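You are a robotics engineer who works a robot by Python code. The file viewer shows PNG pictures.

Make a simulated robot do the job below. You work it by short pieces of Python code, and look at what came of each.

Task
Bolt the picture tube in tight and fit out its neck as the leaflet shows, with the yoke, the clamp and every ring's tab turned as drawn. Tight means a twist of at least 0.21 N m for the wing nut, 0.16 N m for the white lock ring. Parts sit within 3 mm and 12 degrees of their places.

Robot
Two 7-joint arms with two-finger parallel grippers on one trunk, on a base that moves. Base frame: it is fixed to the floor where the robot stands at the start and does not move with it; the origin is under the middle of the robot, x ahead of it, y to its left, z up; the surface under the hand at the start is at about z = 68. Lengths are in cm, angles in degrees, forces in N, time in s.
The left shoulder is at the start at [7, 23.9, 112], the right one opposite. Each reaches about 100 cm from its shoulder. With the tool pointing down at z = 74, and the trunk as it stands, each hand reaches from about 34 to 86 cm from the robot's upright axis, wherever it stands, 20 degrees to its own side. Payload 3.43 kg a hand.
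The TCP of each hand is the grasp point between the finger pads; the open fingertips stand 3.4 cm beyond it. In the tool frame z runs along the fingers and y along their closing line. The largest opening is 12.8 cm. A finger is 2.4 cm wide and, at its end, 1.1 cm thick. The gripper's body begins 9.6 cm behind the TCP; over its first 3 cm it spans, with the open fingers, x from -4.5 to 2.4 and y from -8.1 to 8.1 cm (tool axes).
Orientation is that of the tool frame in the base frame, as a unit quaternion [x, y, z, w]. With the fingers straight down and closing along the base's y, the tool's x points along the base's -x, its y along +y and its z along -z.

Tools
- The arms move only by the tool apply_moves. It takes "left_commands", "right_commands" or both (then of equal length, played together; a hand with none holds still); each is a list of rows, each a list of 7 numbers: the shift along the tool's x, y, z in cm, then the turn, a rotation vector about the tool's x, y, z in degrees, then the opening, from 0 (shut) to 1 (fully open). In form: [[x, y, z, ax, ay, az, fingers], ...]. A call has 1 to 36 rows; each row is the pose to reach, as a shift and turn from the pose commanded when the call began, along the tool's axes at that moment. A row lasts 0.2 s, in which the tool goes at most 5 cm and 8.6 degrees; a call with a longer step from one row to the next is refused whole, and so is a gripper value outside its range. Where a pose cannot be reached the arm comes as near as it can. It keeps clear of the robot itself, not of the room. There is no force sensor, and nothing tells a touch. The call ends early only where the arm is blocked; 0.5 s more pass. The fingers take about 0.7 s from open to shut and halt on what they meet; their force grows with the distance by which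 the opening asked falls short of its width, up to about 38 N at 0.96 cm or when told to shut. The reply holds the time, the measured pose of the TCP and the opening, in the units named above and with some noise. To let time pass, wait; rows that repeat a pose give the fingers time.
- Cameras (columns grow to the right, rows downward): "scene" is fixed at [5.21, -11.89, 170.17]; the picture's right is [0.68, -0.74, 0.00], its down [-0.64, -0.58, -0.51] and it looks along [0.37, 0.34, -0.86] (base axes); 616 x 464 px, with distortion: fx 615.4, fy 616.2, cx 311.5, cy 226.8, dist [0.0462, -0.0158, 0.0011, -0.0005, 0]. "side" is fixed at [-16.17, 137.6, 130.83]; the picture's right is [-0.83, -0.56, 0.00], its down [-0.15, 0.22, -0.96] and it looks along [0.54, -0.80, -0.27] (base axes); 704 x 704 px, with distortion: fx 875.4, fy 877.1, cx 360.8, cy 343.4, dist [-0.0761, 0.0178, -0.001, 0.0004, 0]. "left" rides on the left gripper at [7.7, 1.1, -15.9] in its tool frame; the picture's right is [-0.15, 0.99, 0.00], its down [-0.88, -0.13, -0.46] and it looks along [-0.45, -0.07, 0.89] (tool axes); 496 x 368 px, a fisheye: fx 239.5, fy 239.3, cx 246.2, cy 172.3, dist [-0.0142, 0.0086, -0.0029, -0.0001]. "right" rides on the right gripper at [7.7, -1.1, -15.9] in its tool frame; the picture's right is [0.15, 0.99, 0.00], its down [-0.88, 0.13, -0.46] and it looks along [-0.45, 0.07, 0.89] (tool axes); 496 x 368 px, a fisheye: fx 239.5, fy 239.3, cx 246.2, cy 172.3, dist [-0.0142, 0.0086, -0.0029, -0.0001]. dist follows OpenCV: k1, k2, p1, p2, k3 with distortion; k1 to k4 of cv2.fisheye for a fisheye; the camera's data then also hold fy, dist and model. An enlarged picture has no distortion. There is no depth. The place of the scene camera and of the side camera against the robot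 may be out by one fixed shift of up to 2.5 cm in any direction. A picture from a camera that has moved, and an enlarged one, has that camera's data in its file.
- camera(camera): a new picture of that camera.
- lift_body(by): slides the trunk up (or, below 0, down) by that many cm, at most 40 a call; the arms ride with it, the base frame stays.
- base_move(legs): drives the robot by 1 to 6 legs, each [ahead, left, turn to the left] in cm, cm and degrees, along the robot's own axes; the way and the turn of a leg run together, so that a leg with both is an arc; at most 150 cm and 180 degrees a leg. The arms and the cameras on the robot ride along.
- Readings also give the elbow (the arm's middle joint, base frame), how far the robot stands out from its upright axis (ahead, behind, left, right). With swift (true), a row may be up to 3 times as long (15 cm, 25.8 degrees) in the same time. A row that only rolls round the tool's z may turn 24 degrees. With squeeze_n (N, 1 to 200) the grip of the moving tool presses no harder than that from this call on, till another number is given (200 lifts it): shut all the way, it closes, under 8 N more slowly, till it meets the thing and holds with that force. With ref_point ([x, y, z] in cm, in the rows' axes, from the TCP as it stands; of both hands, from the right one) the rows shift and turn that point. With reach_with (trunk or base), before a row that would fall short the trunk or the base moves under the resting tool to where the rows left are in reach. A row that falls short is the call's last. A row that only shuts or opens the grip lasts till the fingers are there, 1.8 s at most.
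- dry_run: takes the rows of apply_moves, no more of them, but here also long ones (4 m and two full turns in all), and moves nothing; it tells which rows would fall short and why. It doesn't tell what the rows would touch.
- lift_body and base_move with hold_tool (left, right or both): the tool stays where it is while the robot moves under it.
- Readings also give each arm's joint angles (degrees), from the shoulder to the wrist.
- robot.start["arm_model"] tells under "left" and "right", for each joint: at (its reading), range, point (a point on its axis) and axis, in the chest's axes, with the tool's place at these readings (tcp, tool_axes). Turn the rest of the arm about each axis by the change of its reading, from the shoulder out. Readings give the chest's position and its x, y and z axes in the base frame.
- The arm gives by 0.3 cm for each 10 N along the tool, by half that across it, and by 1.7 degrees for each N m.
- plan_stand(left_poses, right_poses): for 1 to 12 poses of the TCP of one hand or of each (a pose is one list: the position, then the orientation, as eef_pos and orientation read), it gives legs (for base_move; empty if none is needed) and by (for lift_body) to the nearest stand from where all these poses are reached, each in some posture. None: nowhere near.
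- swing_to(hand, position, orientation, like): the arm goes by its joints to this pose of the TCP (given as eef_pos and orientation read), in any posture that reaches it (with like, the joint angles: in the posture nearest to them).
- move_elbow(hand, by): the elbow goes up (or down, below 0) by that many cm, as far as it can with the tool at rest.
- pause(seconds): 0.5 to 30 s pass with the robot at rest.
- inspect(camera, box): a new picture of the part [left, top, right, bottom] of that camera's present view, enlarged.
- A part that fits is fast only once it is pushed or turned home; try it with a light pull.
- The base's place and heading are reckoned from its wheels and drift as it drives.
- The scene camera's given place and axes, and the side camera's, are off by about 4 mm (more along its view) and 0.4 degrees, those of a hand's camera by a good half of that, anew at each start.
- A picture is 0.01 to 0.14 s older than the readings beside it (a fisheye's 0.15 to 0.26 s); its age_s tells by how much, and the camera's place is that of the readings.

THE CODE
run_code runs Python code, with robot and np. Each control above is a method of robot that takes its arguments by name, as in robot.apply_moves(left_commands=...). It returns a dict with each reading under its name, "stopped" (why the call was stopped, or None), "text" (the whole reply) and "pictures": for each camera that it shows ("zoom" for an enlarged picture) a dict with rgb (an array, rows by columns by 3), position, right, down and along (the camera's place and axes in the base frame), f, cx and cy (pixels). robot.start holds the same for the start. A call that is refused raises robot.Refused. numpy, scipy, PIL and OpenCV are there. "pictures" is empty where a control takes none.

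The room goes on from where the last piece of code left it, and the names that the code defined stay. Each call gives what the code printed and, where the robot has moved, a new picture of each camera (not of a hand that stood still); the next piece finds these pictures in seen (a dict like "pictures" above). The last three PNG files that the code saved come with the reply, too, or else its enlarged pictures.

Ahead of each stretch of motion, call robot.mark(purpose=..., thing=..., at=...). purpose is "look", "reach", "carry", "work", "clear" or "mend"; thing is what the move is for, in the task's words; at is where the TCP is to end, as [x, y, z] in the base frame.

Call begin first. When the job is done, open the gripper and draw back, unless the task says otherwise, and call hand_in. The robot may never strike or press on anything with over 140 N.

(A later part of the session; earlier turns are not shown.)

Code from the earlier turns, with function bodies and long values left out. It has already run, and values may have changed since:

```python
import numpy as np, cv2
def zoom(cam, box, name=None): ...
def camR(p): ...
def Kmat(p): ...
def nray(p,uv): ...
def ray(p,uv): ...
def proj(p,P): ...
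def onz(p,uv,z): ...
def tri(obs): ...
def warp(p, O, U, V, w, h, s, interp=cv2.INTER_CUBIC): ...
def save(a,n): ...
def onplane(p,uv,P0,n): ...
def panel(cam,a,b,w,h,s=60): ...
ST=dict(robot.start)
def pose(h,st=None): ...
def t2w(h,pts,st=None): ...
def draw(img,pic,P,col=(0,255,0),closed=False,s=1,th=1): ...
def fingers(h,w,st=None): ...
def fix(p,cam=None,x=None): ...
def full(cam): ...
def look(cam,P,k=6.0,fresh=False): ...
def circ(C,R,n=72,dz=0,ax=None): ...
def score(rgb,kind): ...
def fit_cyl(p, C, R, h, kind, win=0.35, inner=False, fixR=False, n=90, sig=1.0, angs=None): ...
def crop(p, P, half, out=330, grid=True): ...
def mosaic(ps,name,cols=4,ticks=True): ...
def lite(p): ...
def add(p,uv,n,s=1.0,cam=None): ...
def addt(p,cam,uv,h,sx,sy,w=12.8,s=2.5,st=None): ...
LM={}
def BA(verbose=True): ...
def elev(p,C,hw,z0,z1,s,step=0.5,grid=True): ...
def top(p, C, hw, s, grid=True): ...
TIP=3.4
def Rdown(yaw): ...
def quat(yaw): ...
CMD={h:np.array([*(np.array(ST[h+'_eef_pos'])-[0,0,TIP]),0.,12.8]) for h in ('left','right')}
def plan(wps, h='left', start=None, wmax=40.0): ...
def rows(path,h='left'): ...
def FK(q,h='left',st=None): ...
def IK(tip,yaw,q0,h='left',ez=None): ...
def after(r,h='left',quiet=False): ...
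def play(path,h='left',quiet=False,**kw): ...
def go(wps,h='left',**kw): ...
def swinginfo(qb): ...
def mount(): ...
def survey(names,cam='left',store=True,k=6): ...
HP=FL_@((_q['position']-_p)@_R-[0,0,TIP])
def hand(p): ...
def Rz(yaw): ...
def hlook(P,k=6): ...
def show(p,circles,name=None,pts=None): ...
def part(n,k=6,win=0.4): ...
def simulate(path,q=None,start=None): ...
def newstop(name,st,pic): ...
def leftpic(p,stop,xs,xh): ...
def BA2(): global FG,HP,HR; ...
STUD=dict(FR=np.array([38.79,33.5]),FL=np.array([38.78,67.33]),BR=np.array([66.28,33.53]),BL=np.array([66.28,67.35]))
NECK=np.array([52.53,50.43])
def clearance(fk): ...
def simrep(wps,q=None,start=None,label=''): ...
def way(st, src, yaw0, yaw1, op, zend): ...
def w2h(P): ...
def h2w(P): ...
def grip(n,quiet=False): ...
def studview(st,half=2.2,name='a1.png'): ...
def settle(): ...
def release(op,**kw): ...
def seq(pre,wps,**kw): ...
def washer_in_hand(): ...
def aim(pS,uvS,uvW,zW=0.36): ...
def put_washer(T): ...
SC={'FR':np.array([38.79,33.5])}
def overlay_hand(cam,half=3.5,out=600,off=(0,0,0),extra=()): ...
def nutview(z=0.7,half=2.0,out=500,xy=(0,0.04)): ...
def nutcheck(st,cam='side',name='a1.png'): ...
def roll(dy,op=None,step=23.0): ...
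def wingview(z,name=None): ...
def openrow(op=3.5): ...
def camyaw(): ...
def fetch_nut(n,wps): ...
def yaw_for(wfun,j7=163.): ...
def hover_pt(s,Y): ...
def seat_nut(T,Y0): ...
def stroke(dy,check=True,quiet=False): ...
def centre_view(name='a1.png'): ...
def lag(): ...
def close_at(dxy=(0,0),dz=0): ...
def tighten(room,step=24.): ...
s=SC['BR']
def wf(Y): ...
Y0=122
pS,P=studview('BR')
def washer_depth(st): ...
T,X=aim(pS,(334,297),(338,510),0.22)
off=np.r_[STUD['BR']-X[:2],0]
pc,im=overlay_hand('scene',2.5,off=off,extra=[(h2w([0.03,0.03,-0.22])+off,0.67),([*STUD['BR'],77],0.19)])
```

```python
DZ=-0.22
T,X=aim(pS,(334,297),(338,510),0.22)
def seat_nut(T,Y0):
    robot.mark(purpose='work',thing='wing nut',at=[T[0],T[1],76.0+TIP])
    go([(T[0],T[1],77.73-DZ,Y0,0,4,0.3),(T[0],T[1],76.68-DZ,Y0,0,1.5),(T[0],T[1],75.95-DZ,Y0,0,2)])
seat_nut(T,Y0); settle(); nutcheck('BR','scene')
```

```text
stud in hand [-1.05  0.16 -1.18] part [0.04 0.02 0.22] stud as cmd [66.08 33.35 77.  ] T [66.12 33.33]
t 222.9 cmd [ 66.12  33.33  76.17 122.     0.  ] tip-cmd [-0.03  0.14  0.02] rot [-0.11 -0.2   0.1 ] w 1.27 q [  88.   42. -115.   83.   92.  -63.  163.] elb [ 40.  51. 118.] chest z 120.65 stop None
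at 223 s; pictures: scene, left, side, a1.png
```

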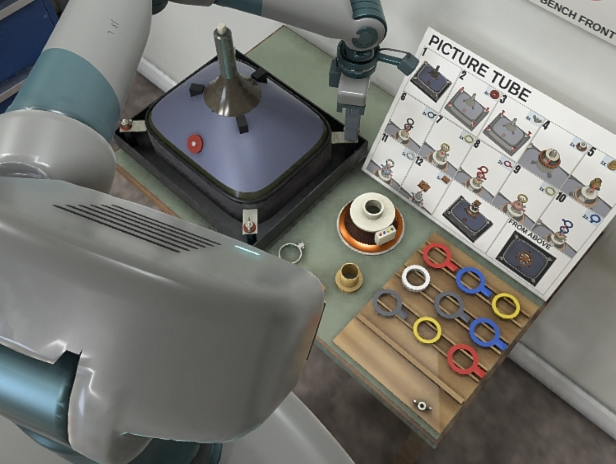

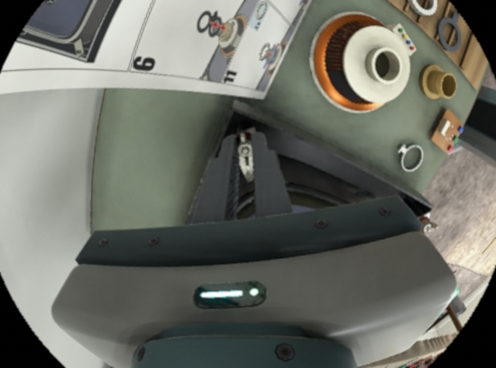

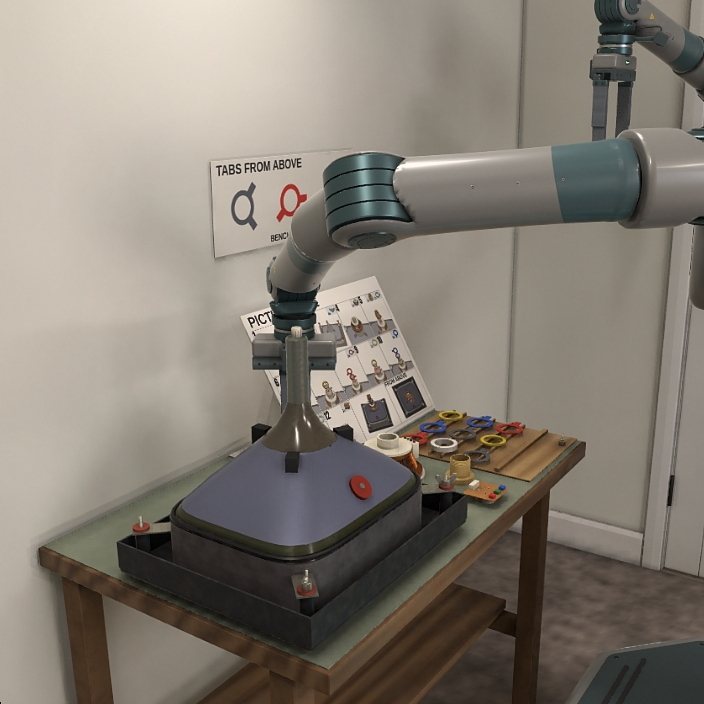

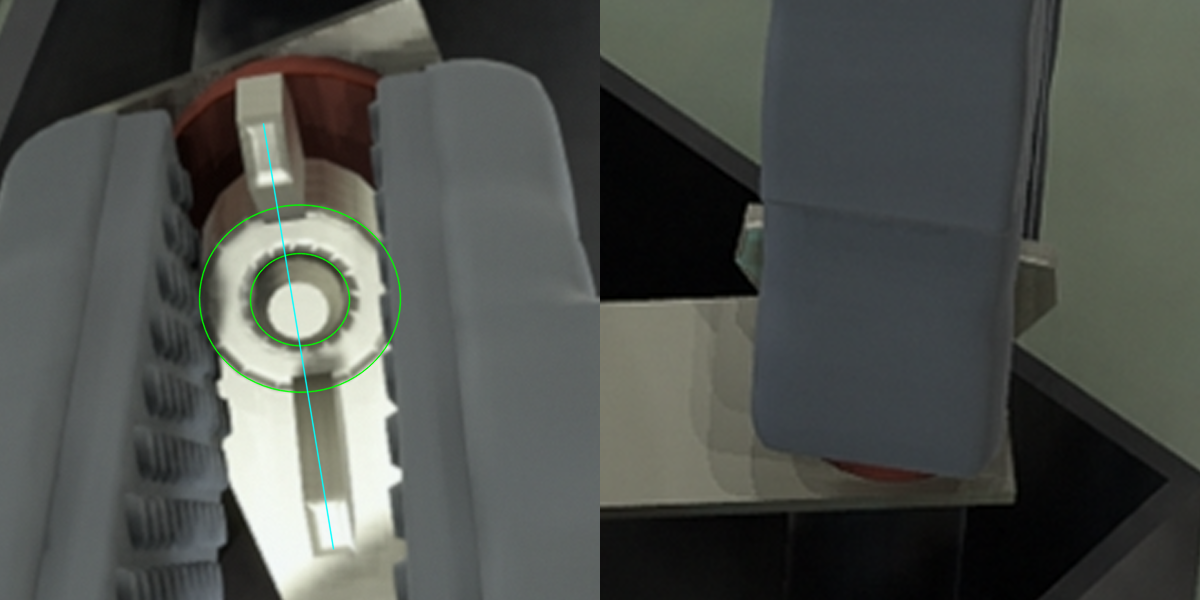

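```python
c=CMD['left'].copy(); c[2]=76.05; play([c],quiet=True)
stroke(-329); v1=wingview(1.2); openrow(3.9); stroke(332); settle()
im=centre_view(); s0=STUD['BR']
save(np.hstack([np.vstack([v1,np.zeros((200,400,3),np.uint8)]),elev(look('scene',[*s0,76.5]),[*s0,77],2,75,78,200,step=0.25)]),'a2.png')
```

```text
t 227.4 cmd [  66.12   33.33   76.05 -207.      0.  ] tip-cmd [ 0.    0.17 -0.12] rot [ 0.33 -0.08 -0.07] w 1.27 q [  85.   42. -111.   82.   89.  -65. -166.] elb [ 40.  51. 117.] chest z 121.37 stop None
t 231.8 cmd [ 66.12  33.33  76.05 125.     3.9 ] tip-cmd [ 0.07  0.11 -0.17] rot [0.   0.26 0.08] w 3.87 q [  84.   43. -110.   82.   89.  -66.  165.] elb [ 41.  51. 117.] chest z 121.67 stop None
at 232 s; pictures: scene, left, side, a1.png, a2.png
```

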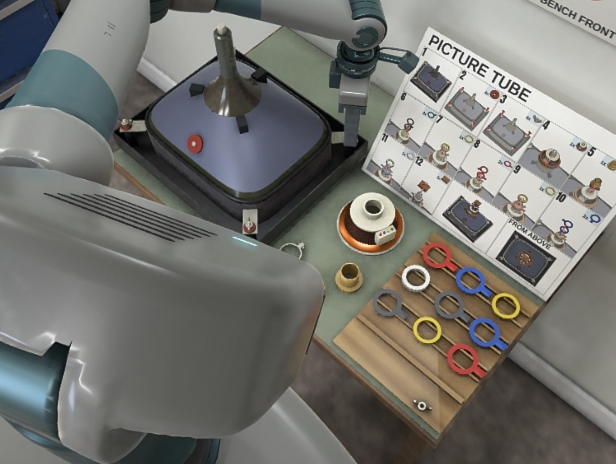

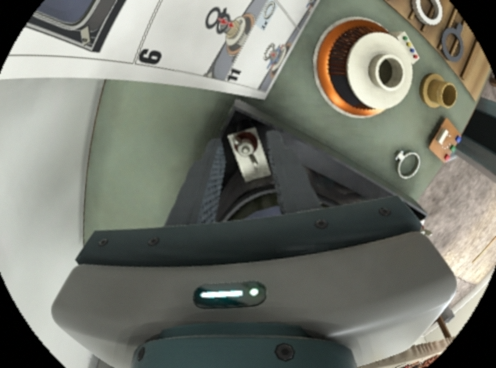

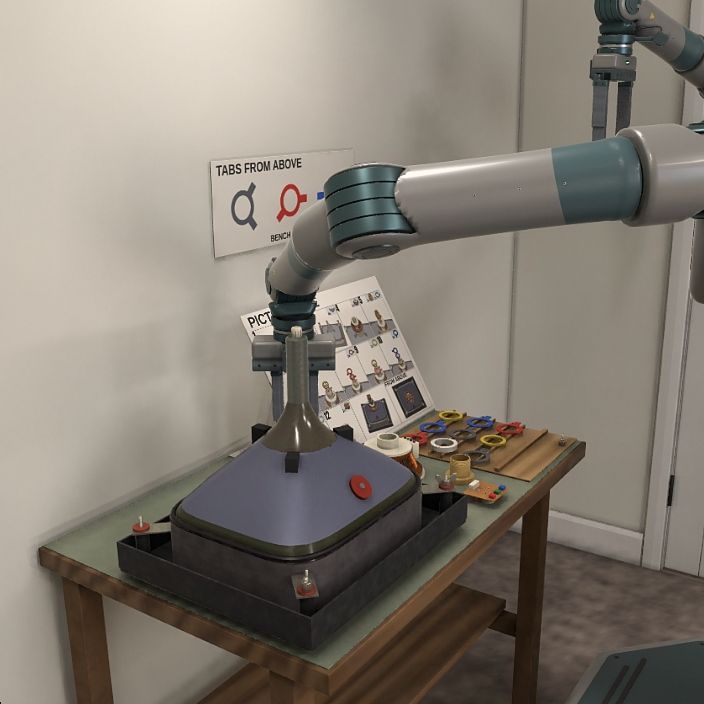

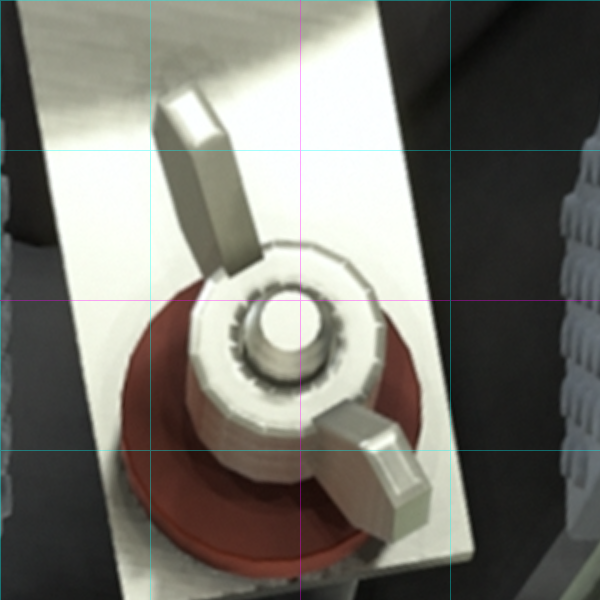

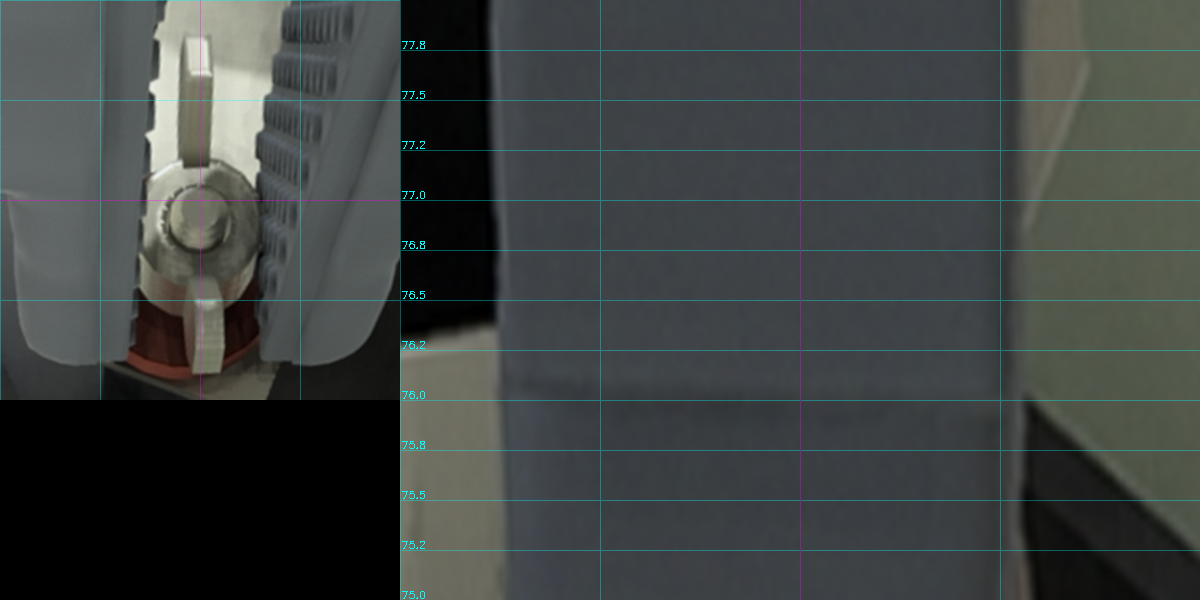

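```python
def run_down(dxy,dz,sw=332):
    close_at(dxy,dz); stroke(-sw)
    for k in range(2):
        openrow(3.9); stroke(sw,quiet=True); grip(16,True); assert ST['left_width']<1.4,ST['left_width']
        stroke(-sw); L=lag(); print('lag',round(L,2))
        if L>0.6: return True
    openrow(3.9); stroke(183,quiet=True); grip(16,True); assert ST['left_width']<1.4
    return False
if not run_down((0.04,-0.09),-0.03): ok=tighten(180,23); print(ok)
v=wingview(1.2); save(v,'a2.png'); print(ST['left_joint angles'],ST['left_elbow'])
```

```text
t 233.6 cmd [ 66.16  33.24  76.02 125.     0.  ] tip-cmd [ 0.09  0.06 -0.03] rot [ 0.11  0.2  -0.03] w 1.53 q [  84.   42. -110.   82.   89.  -66.  165.] elb [ 40.  51. 117.] chest z 121.66 stop None
t 237.4 cmd [  66.16   33.24   76.02 -207.      0.  ] tip-cmd [ 0.14  0.18 -0.12] rot [ 0.36  0.03 -0.07] w 1.23 q [  85.   42. -111.   82.   89.  -66. -166.] elb [ 40.  51. 117.] chest z 121.09 stop None
t 247.6 cmd [  66.16   33.24   76.02 -207.      0.  ] tip-cmd [ 0.21  0.03 -0.09] rot [0.36 0.03 0.18] w 1.22 q [  85.   42. -110.   82.   89.  -66. -166.] elb [ 40.  51. 117.] chest z 120.98 stop None
lag 0.1
t 257.7 cmd [  66.16   33.24   76.02 -207.      0.  ] tip-cmd [ 0.1   0.14 -0.23] rot [ 0.16  0.2  -0.18] w 1.21 q [  86.   42. -111.   82.   90.  -65. -167.] elb [ 40.  50. 117.] chest z 120.96 stop None
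lag -0.19
  yaw -47 lag 0.21 w 1.24
  yaw -70 lag 0.35 w 1.24
  yaw -93 lag 0.58 w 1.24
  yaw -105 lag 0.82 w 1.27
  yaw -117 lag 1.34 w 1.30
True
[84.9, 42.5, -110.3, 81.9, 89.5, -66.1, -75.5] [40.34, 50.61, 117.01]
at 267 s; pictures: scene, left, side, a2.png
```

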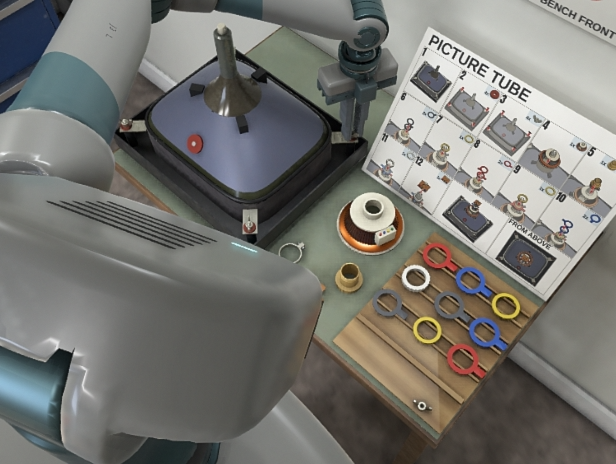

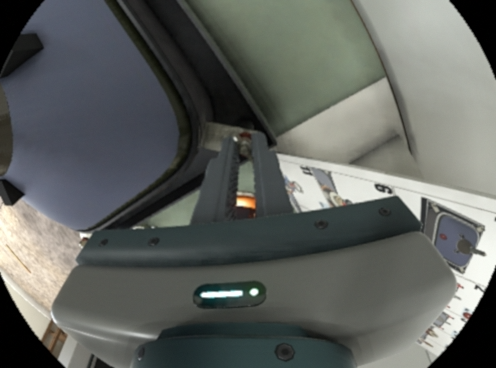

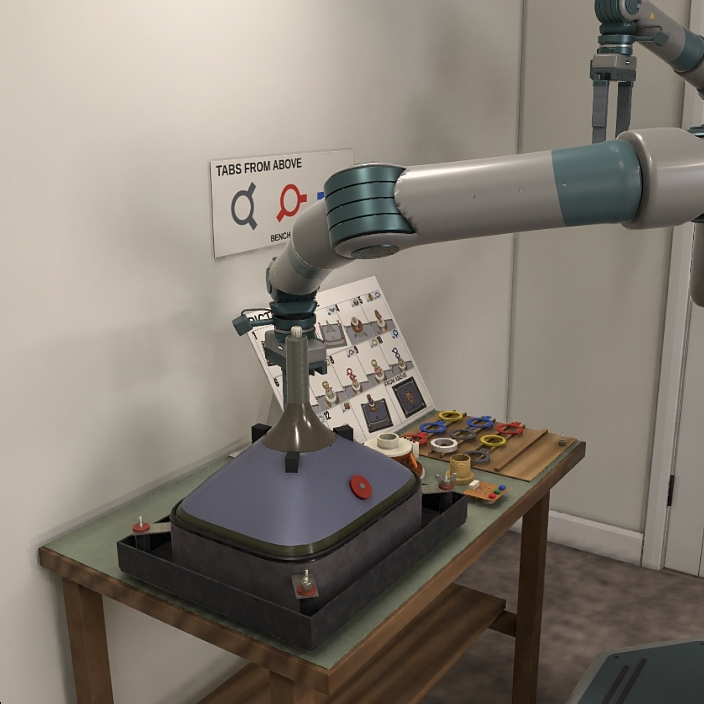

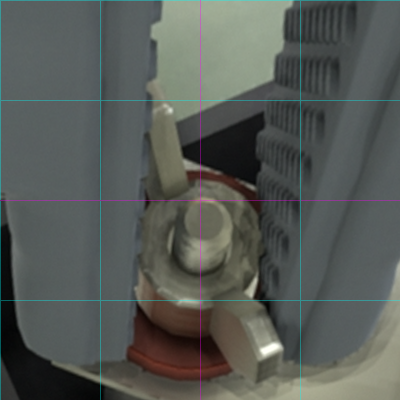

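```python
DZ=-0.02
c=CMD['left'].copy()
robot.mark(purpose='clear',thing='wing nut',at=[c[0],c[1],82+TIP])
openrow(3.0)
fetch_nut('N1',[(c[0],c[1],82.5,c[3],3.0,12,2.5)])
p,im=nutview(); 
c=CMD['left'].copy(); s=SC['BL']; Y0=130.
def wf(Y):
    hv=hover_pt(s,Y); y=c[3]; D=Y-y
    return [(c[0],c[1],76,y+8,0,10,3),(36.5,32,85,y+0.35*D,0,22,8),(38,69,85,y+0.68*D,0,22,10),(hv[0]-3,hv[1]+0.5,84,Y-12,0,22,3),(hv[0],hv[1],78.4,Y,0,8)]
robot.mark(purpose='carry',thing='wing nut',at=[s[0],s[1],77+TIP])
print(len(plan(wf(Y0)))); assert len(plan(wf(Y0)))<=36
seq([],wf(Y0)); settle()
pS,P=studview('BL'); print(P)
```

```text
rows 20 clear 6.1 err 0.00 q [  71.    3. -113.  110.   62.  -75.   42.]
t 272.1 cmd [ 36.29  -7.21  68.62 -72.5    2.3 ] tip-cmd [ 0.17 -0.07  0.06] rot [-0.07 -0.09 -0.  ] w 2.39 q [  71.    3. -114.  110.   62.  -75.   43.] elb [ 47.  23. 106.] chest z 121.34 stop None
t 273.0 cmd [ 36.29  -7.21  68.62 -72.5    0.  ] tip-cmd [ 0.19 -0.05  0.09] rot [ 0.25 -0.04  0.07] w 1.29 q [  71.    3. -114.  110.   62.  -75.   43.] elb [ 47.  23. 106.] chest z 121.34 stop None
32
rows 32 clear 9.0 err 0.76 q [  78.   51. -100.   33.  103.  -73.  111.]
t 280.1 cmd [ 65.5   68.21  78.4  130.     0.  ] tip-cmd [-0.    0.06  0.1 ] rot [ 0.15  0.06 -0.05] w 1.29 q [  78.   52. -100.   37.  101.  -73.  114.] elb [ 35.  56. 115.] chest z 121.15 stop None
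[-1.16 -0.05 -1.38]
at 281 s; pictures: scene, left, side, a1.png
```

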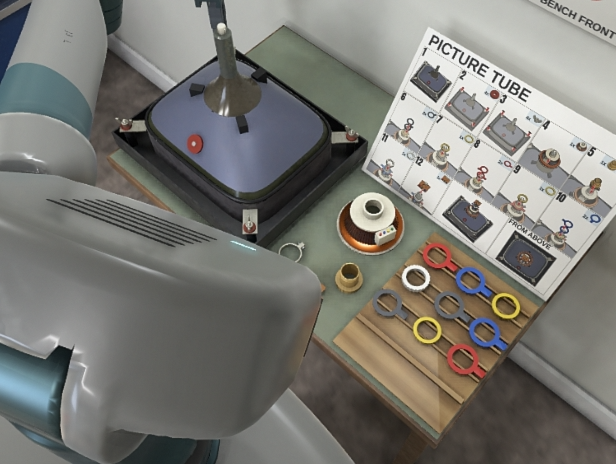

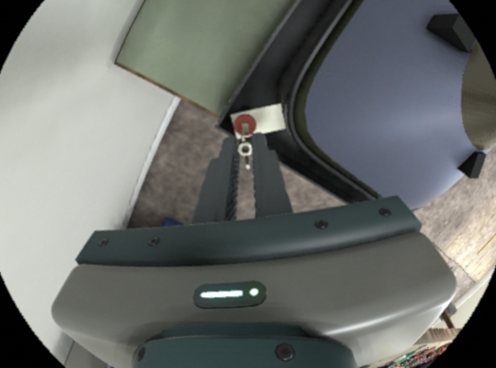

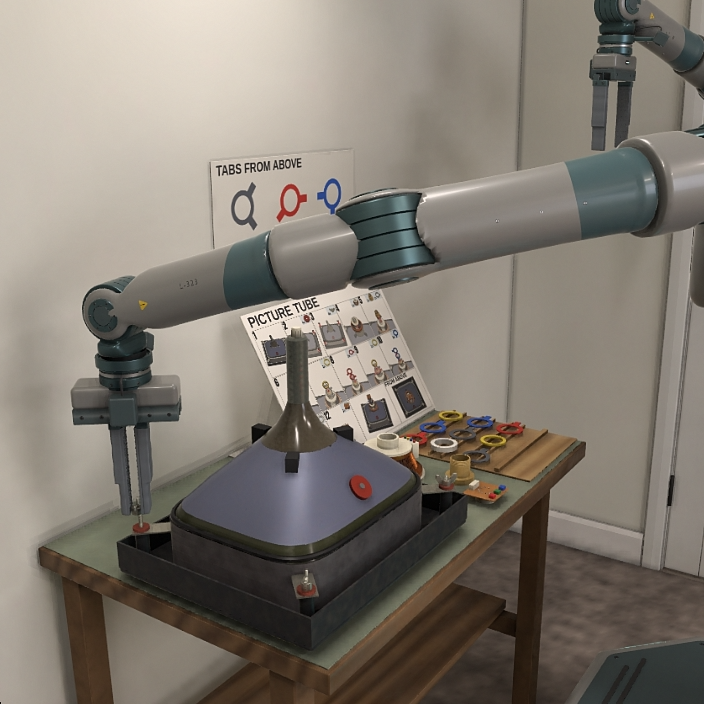

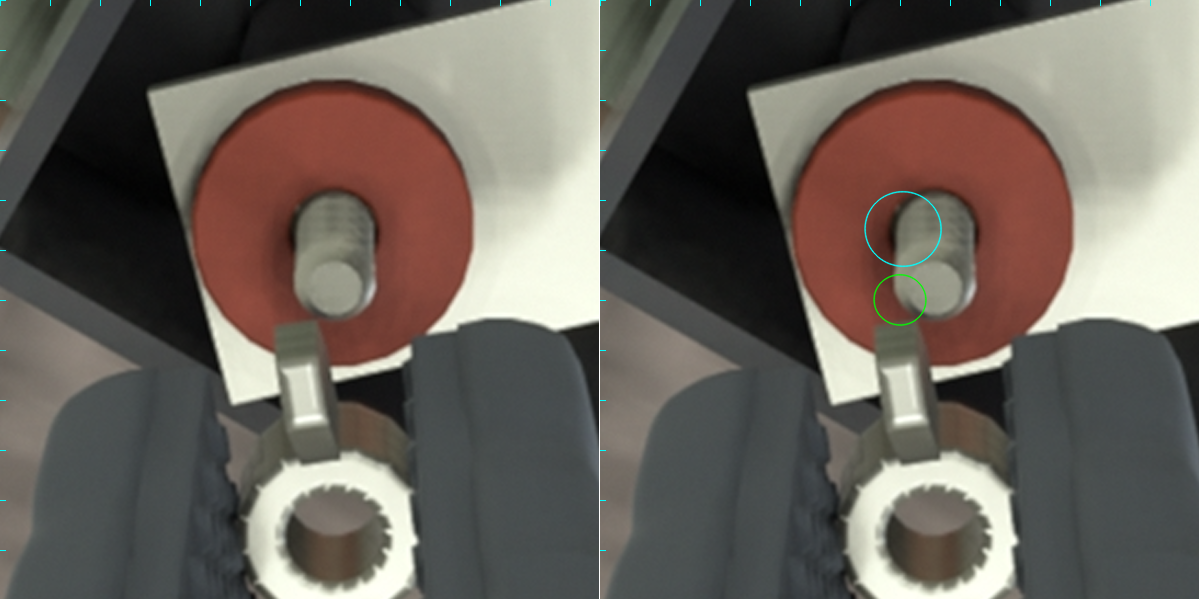

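```python
T,X=aim(pS,(335,288),(332,511),0.22)
off=np.r_[STUD['BL']-X[:2],0]; print(off)
nh=onz(pS,(332,511),0.22)
pc,im=overlay_hand('side',2.5,off=off,extra=[(h2w([nh[0],nh[1],-0.22])+off,0.67),(h2w([nh[0],nh[1],0.68])+off,0.67),([*STUD['BL'],77],0.19)]); mosaic([pc,im],'a1.png')
```

```text
stud in hand [-1.21  0.22 -1.38] part [-0.1   0.04  0.22] stud as cmd [66.1  67.14 77.  ] T [66.07 67.24]
[0.18 0.21 0.  ]
at 281 s; pictures: a1.png
```

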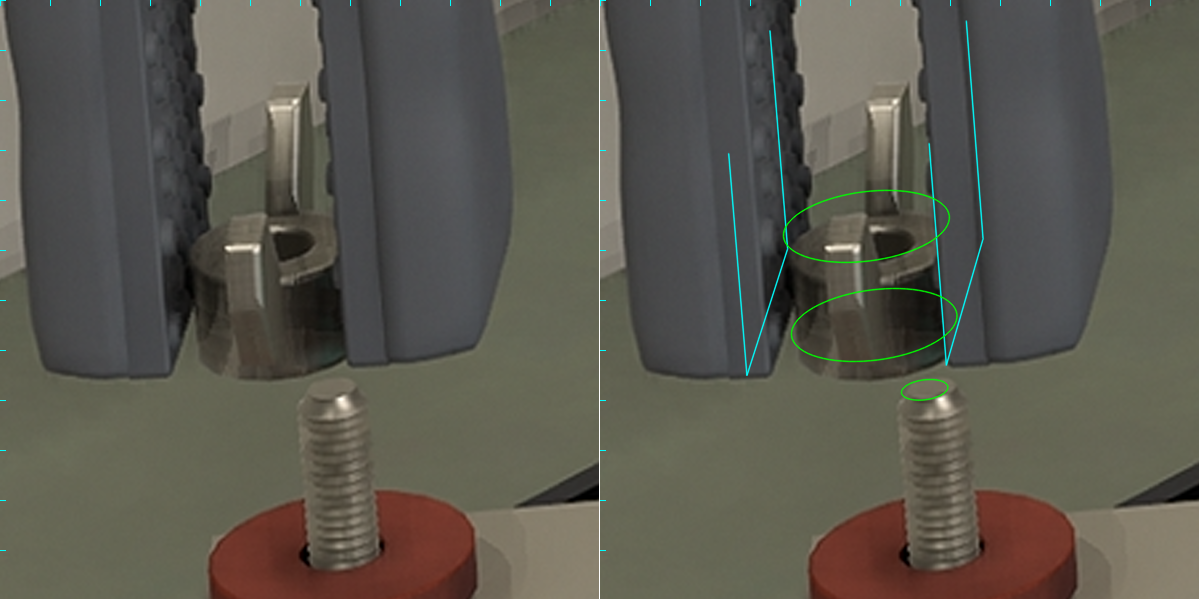

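```python
T,X=aim(pS,(335,288),(332,511),0.05)
robot.mark(purpose='work',thing='wing nut',at=[T[0],T[1],76.15+TIP])
go([(T[0],T[1],77.85,Y0,0,4,0.3),(T[0],T[1],76.85,Y0,0,1.5),(T[0],T[1],76.12,Y0,0,2)]); settle(); nutcheck('BL')
```

```text
stud in hand [-1.21  0.22 -1.38] part [-0.04  0.03  0.05] stud as cmd [66.1  67.14 77.  ] T [66.1  67.19]
t 282.3 cmd [ 66.1   67.19  76.12 130.     0.  ] tip-cmd [ 0.   -0.07  0.18] rot [ 0.05  0.1  -0.05] w 1.29 q [ 76.  50. -98.  34. 101. -72. 113.] elb [ 36.  54. 114.] chest z 121.16 stop None
at 283 s; pictures: scene, left, side, a1.png
```

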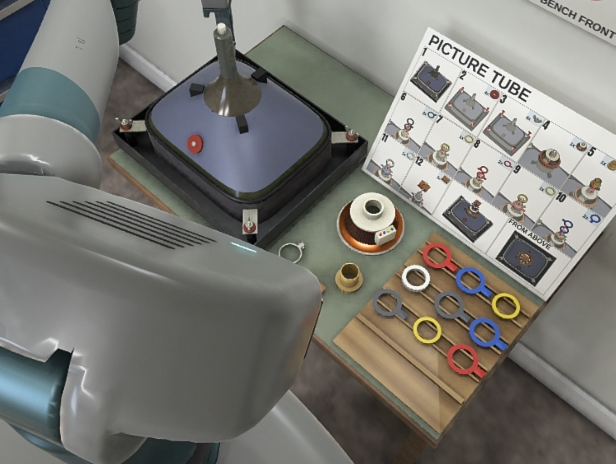

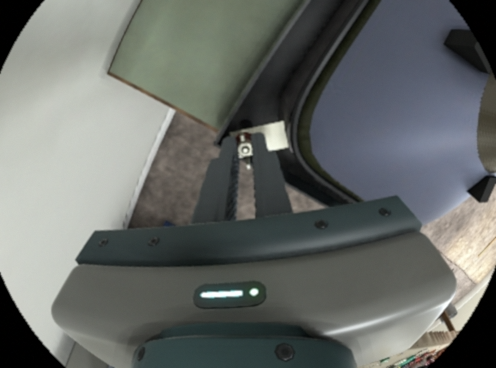

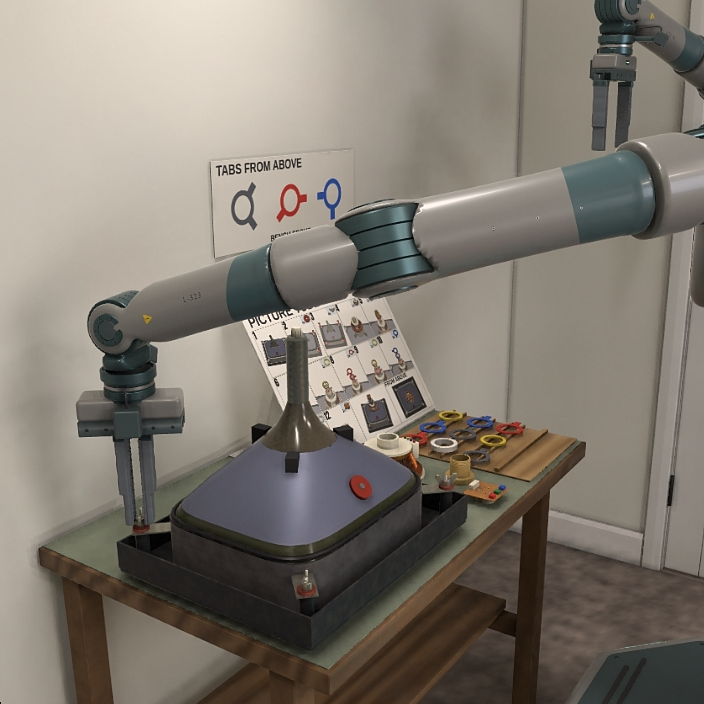

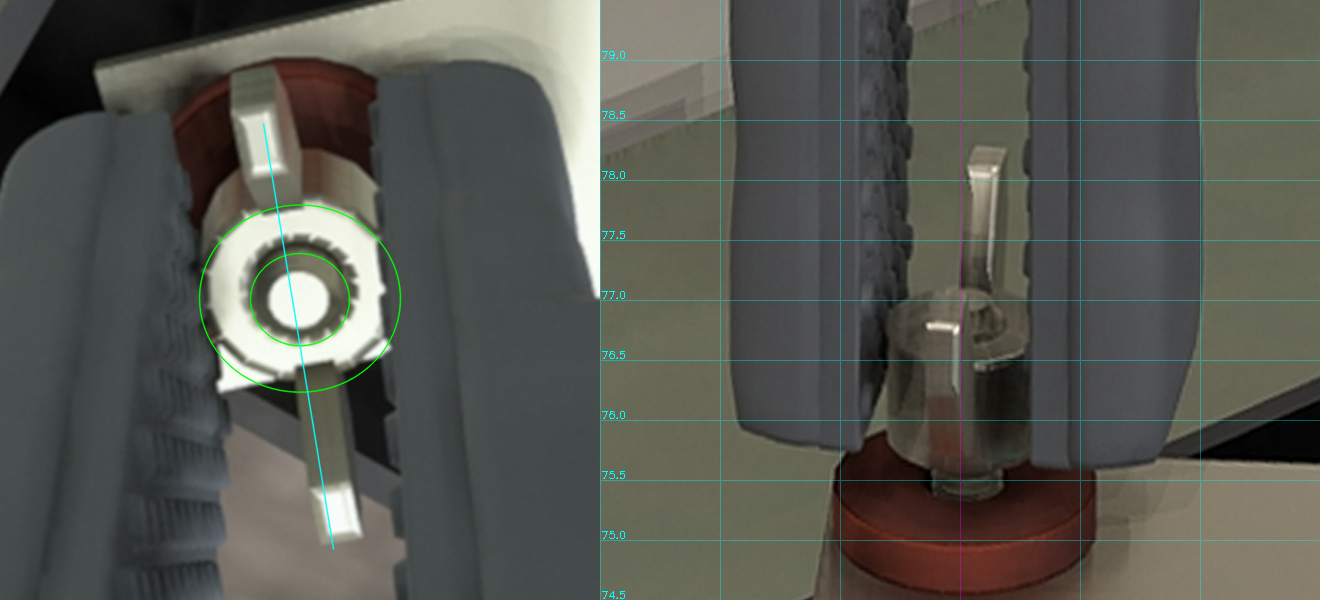

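```python
c=CMD['left'].copy(); c[2]=76.05; play([c],quiet=True)
stroke(-279); v1=wingview(1.2); openrow(3.9); stroke(332); settle()
im=centre_view(); s0=STUD['BL']
save(np.hstack([np.vstack([v1,np.zeros((200,400,3),np.uint8)]),elev(look('side',[*s0,76.5]),[*s0,77],2,75,78,200,step=0.25)]),'a2.png')
```

```text
t 286.7 cmd [  66.1    67.19   76.05 -149.      0.  ] tip-cmd [ 0.07 -0.    0.  ] rot [0.08 0.14 0.1 ] w 1.2 q [  74.   50.  -93.   33.   97.  -73. -166.] elb [ 36.  54. 113.] chest z 121.16 stop None
t 291.7 cmd [ 66.1   67.19  76.05 183.     3.9 ] tip-cmd [ 0.31 -0.15 -0.07] rot [-0.01  0.23  0.09] w 3.91 q [  76.   50. -100.   34.  102.  -71.  166.] elb [ 36.  55. 113.] chest z 121.23 stop None
at 292 s; pictures: scene, left, side, a1.png, a2.png
```

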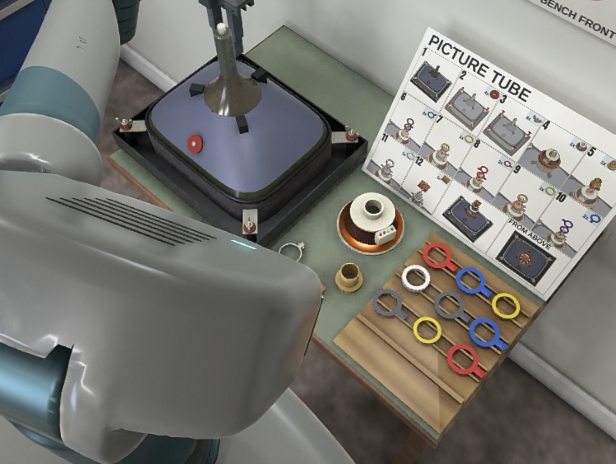

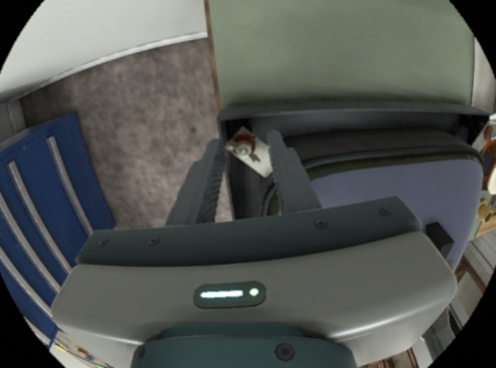

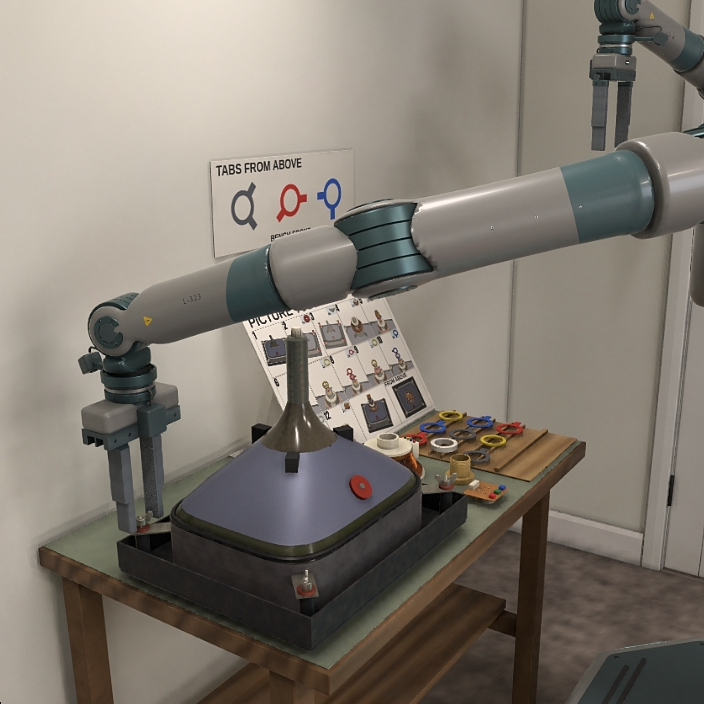

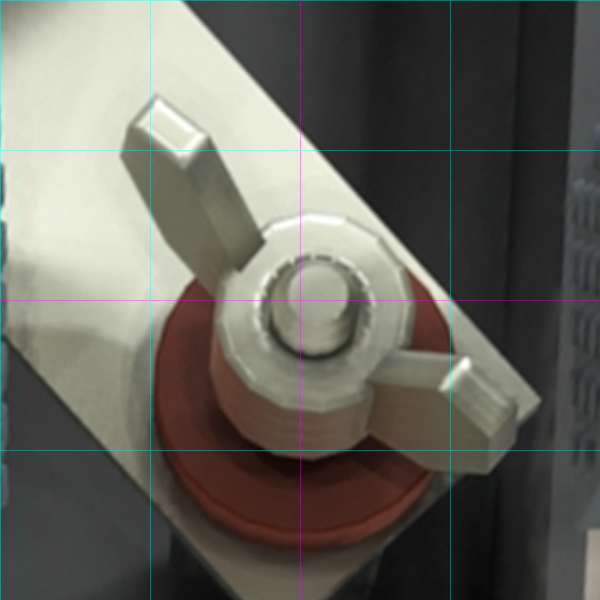

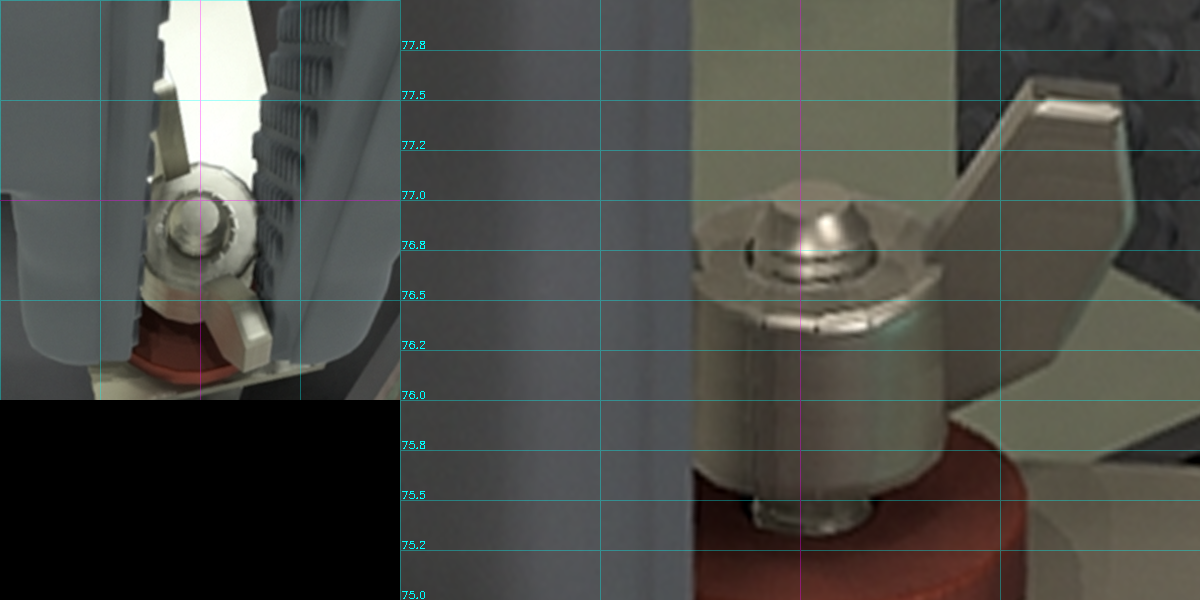

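```python
if not run_down((-0.05,0.1),-0.14):
    stroke(-70); ok=tighten(110,23); print(ok)
v=wingview(1.2); save(v,'a2.png'); print(ST['left_joint angles'],ST['left_elbow'])
```

```text
t 294.0 cmd [ 66.05  67.29  75.91 183.     0.  ] tip-cmd [ 0.16 -0.16 -0.04] rot [-0.12  0.11 -0.02] w 1.21 q [ 76.  49. -99.  33. 102. -71. 165.] elb [ 36.  54. 113.] chest z 121.24 stop None
t 297.7 cmd [  66.05   67.29   75.91 -149.      0.  ] tip-cmd [ 0.21 -0.11 -0.21] rot [-0.14  0.08 -0.15] w 1.25 q [  72.   49.  -88.   32.   94.  -74. -167.] elb [ 36.  55. 112.] chest z 121.55 stop None
t 307.8 cmd [  66.05   67.29   75.91 -149.      0.  ] tip-cmd [ 0.15 -0.21 -0.21] rot [-0.22 -0.06 -0.04] w 1.21 q [  74.   50.  -93.   34.   97.  -73. -166.] elb [ 36.  55. 113.] chest z 121.13 stop None
lag -0.11
t 318.0 cmd [  66.05   67.29   75.91 -149.      0.  ] tip-cmd [ 0.15 -0.03 -0.22] rot [-0.22 -0.06 -0.15] w 1.21 q [  72.   50.  -90.   33.   95.  -73. -166.] elb [ 36.  55. 112.] chest z 121.37 stop None
lag -0.1
t 324.6 cmd [ 66.05  67.29  75.91 -36.     0.  ] tip-cmd [ 0.06 -0.03 -0.11] rot [ 0.04  0.11 -0.11] w 1.21 q [ 75.  50. -96.  34.  99. -72. -53.] elb [ 36.  54. 113.] chest z 121.08 stop None
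  yaw -59 lag 0.24 w 1.21
  yaw -82 lag 0.40 w 1.22
  yaw -94 lag 0.85 w 1.21
  yaw -106 lag 1.04 w 1.28
True
[73.4, 50.4, -91.7, 34.5, 96.3, -72.6, -121.6] [35.52, 54.98, 112.75]
at 328 s; pictures: scene, left, side, a2.png
```

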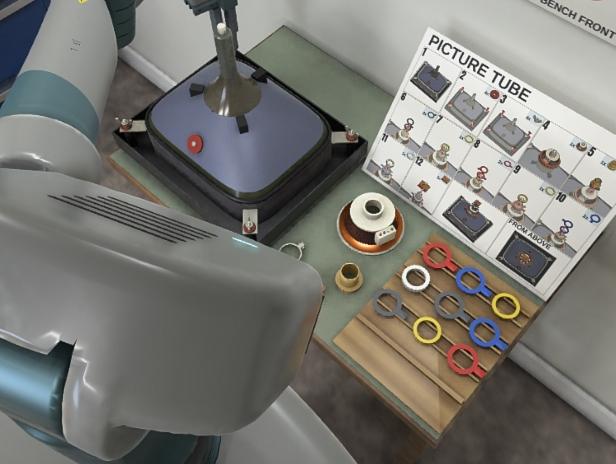

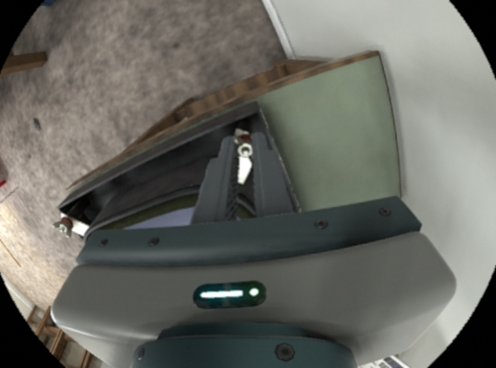

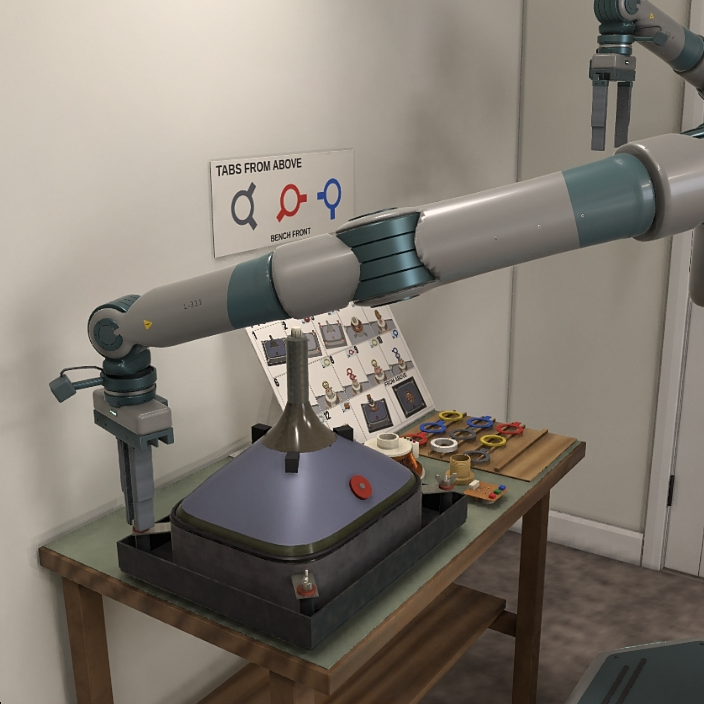

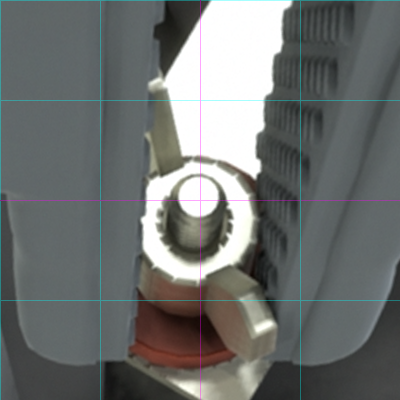

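```python
YK=LM['YK']; pa=crop(look('scene',YK-[0,0,1]),YK-[0,0,1],6,600); pb=crop(look('side',YK-[0,0,1]),YK-[0,0,1],6,600)
ia=show(pa,[(YK,1.85,(0,255,0)),(YK,1.53,(0,255,0)),(YK-[0,0,1.62],4.08,(0,255,0))]); ib=show(pb,[(YK,1.85,(0,255,0)),(YK,1.53,(0,255,0)),(YK-[0,0,1.62],4.08,(0,255,0))])
mosaic([ia,ib],'a1.png')
Nw=np.array([*NECK,86.5]); pc=crop(look('scene',Nw,5),Nw,9,600); pd=crop(look('side',Nw,4),Nw,9,600)
mosaic([show(pc,[(Nw,6.4,(0,255,0)),([*NECK,101],0.6,(0,255,0))]),show(pd,[(Nw,6.4,(0,255,0))])],'a2.png')
Nt=np.array([*NECK,101.0]); pe=crop(look('scene',Nt),Nt,2.5,500); pf=crop(look('side',Nt),Nt,2.5,500)
mosaic([show(p_,[(Nt,0.58,(0,255,0)),(Nt-[0,0,1.5],1.45,(0,255,0))]) for p_ in (pe,pf)],'a3.png')
```

```text
at 328 s; pictures: a1.png, a2.png, a3.png
```

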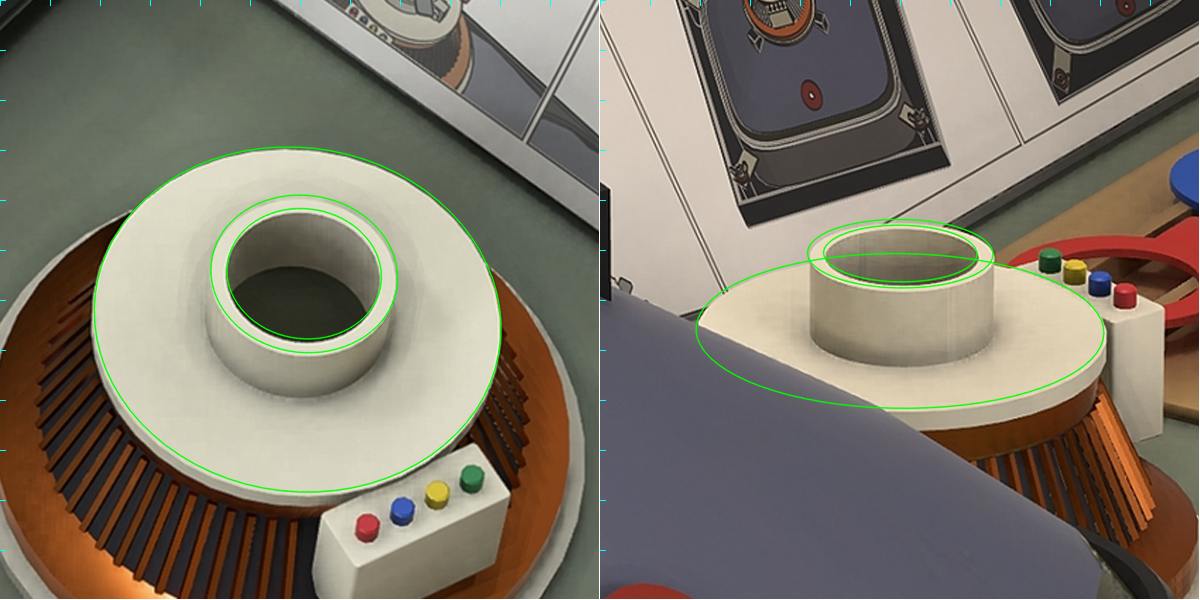

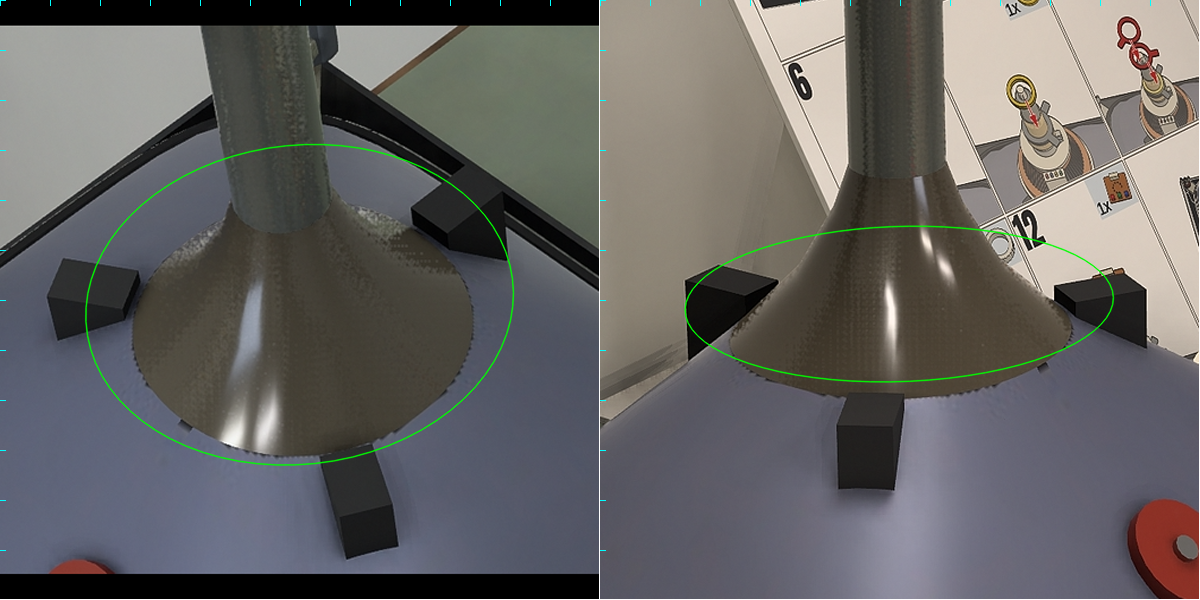

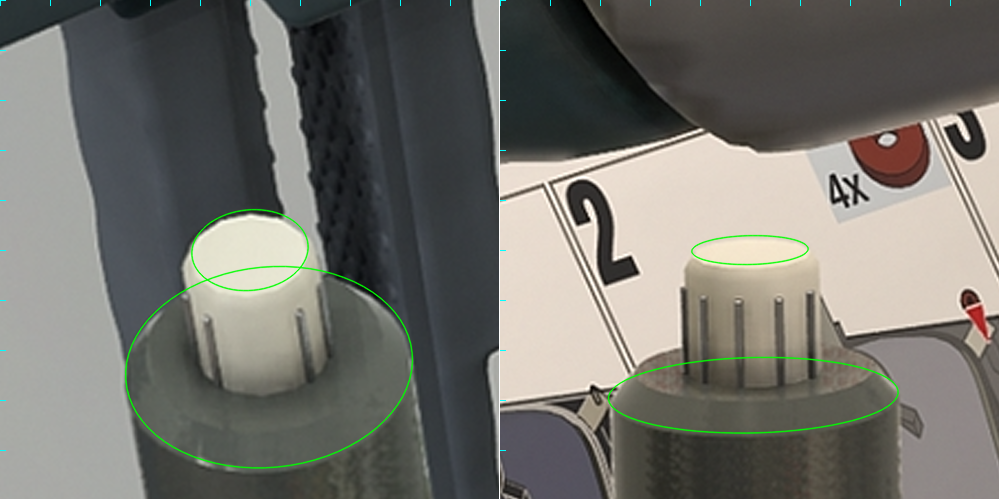

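```python
red=tri([(pa,(367,524)),(pb,(525,288))]); grn=tri([(pa,(472,475)),(pb,(450,253))]); print(red,grn)
dv=grn[0]-red[0]; mid=(grn[0]+red[0])/2-YK
print('row normal',np.degrees(np.arctan2(dv[1],dv[0]))-90,'mid az',np.degrees(np.arctan2(mid[1],mid[0])))
print('wedges',tri([(pc,(48,297)),(pd,(294,427))]),tri([(pc,(339,517)),(pd,(546,288))]),tri([(pc,(503,192)),(pd,(85,281))]))
c=CMD['left'].copy()
robot.mark(purpose='clear',thing='wing nut',at=[c[0],c[1],85+TIP])
openrow(3.0)
YP=-60.
robot.mark(purpose='reach',thing='yoke',at=[YK[0],YK[1],73.45+TIP])
seq([],[(c[0],c[1],91,c[3],3.0,14,6),(66,42,93,-88,4.6,22,8),(YK[0],YK[1],86,YP,4.6,22,5),(YK[0],YK[1],77,YP,4.6,14),(YK[0],YK[1],73.45,YP,4.6,6)]); settle()
P=w2h(YK-[0,0,0.04]); p=crop(hlook(P,4),P,4,600); im=show(p,[(P,1.85,(0,255,0)),(P,1.53,(0,255,0))])
save(np.hstack([im,elev(look('side',YK),YK,4.5,70.5,78,80)]),'a1.png')
```

```text
(array([54.2 , 16.29, 73.32]), [0.01, 0.01]) (array([56.46, 15.47, 73.32]), [0.01, 0.01])
row normal -110.03415679119632 mid az -110.54586455925023
wedges (array([47.9 , 56.73, 85.71]), [0.01, 0.01]) (array([47.9 , 44.05, 85.77]), [0.03, 0.03]) (array([60.96, 50.22, 85.08]), [0.24, 0.24])
rows 23 clear 5.9 err 0.00 q [  74.   39. -100.  101.   73.  -73.    6.]
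t 335.2 cmd [ 57.03  20.41  73.45 -60.     4.6 ] tip-cmd [ 0.01 -0.02 -0.03] rot [ 0.1  -0.06 -0.26] w 4.59 q [  75.   39. -101.  102.   74.  -73.    6.] elb [ 41.  48. 111.] chest z 121.04 stop None
at 336 s; pictures: scene, left, side, a1.png
```

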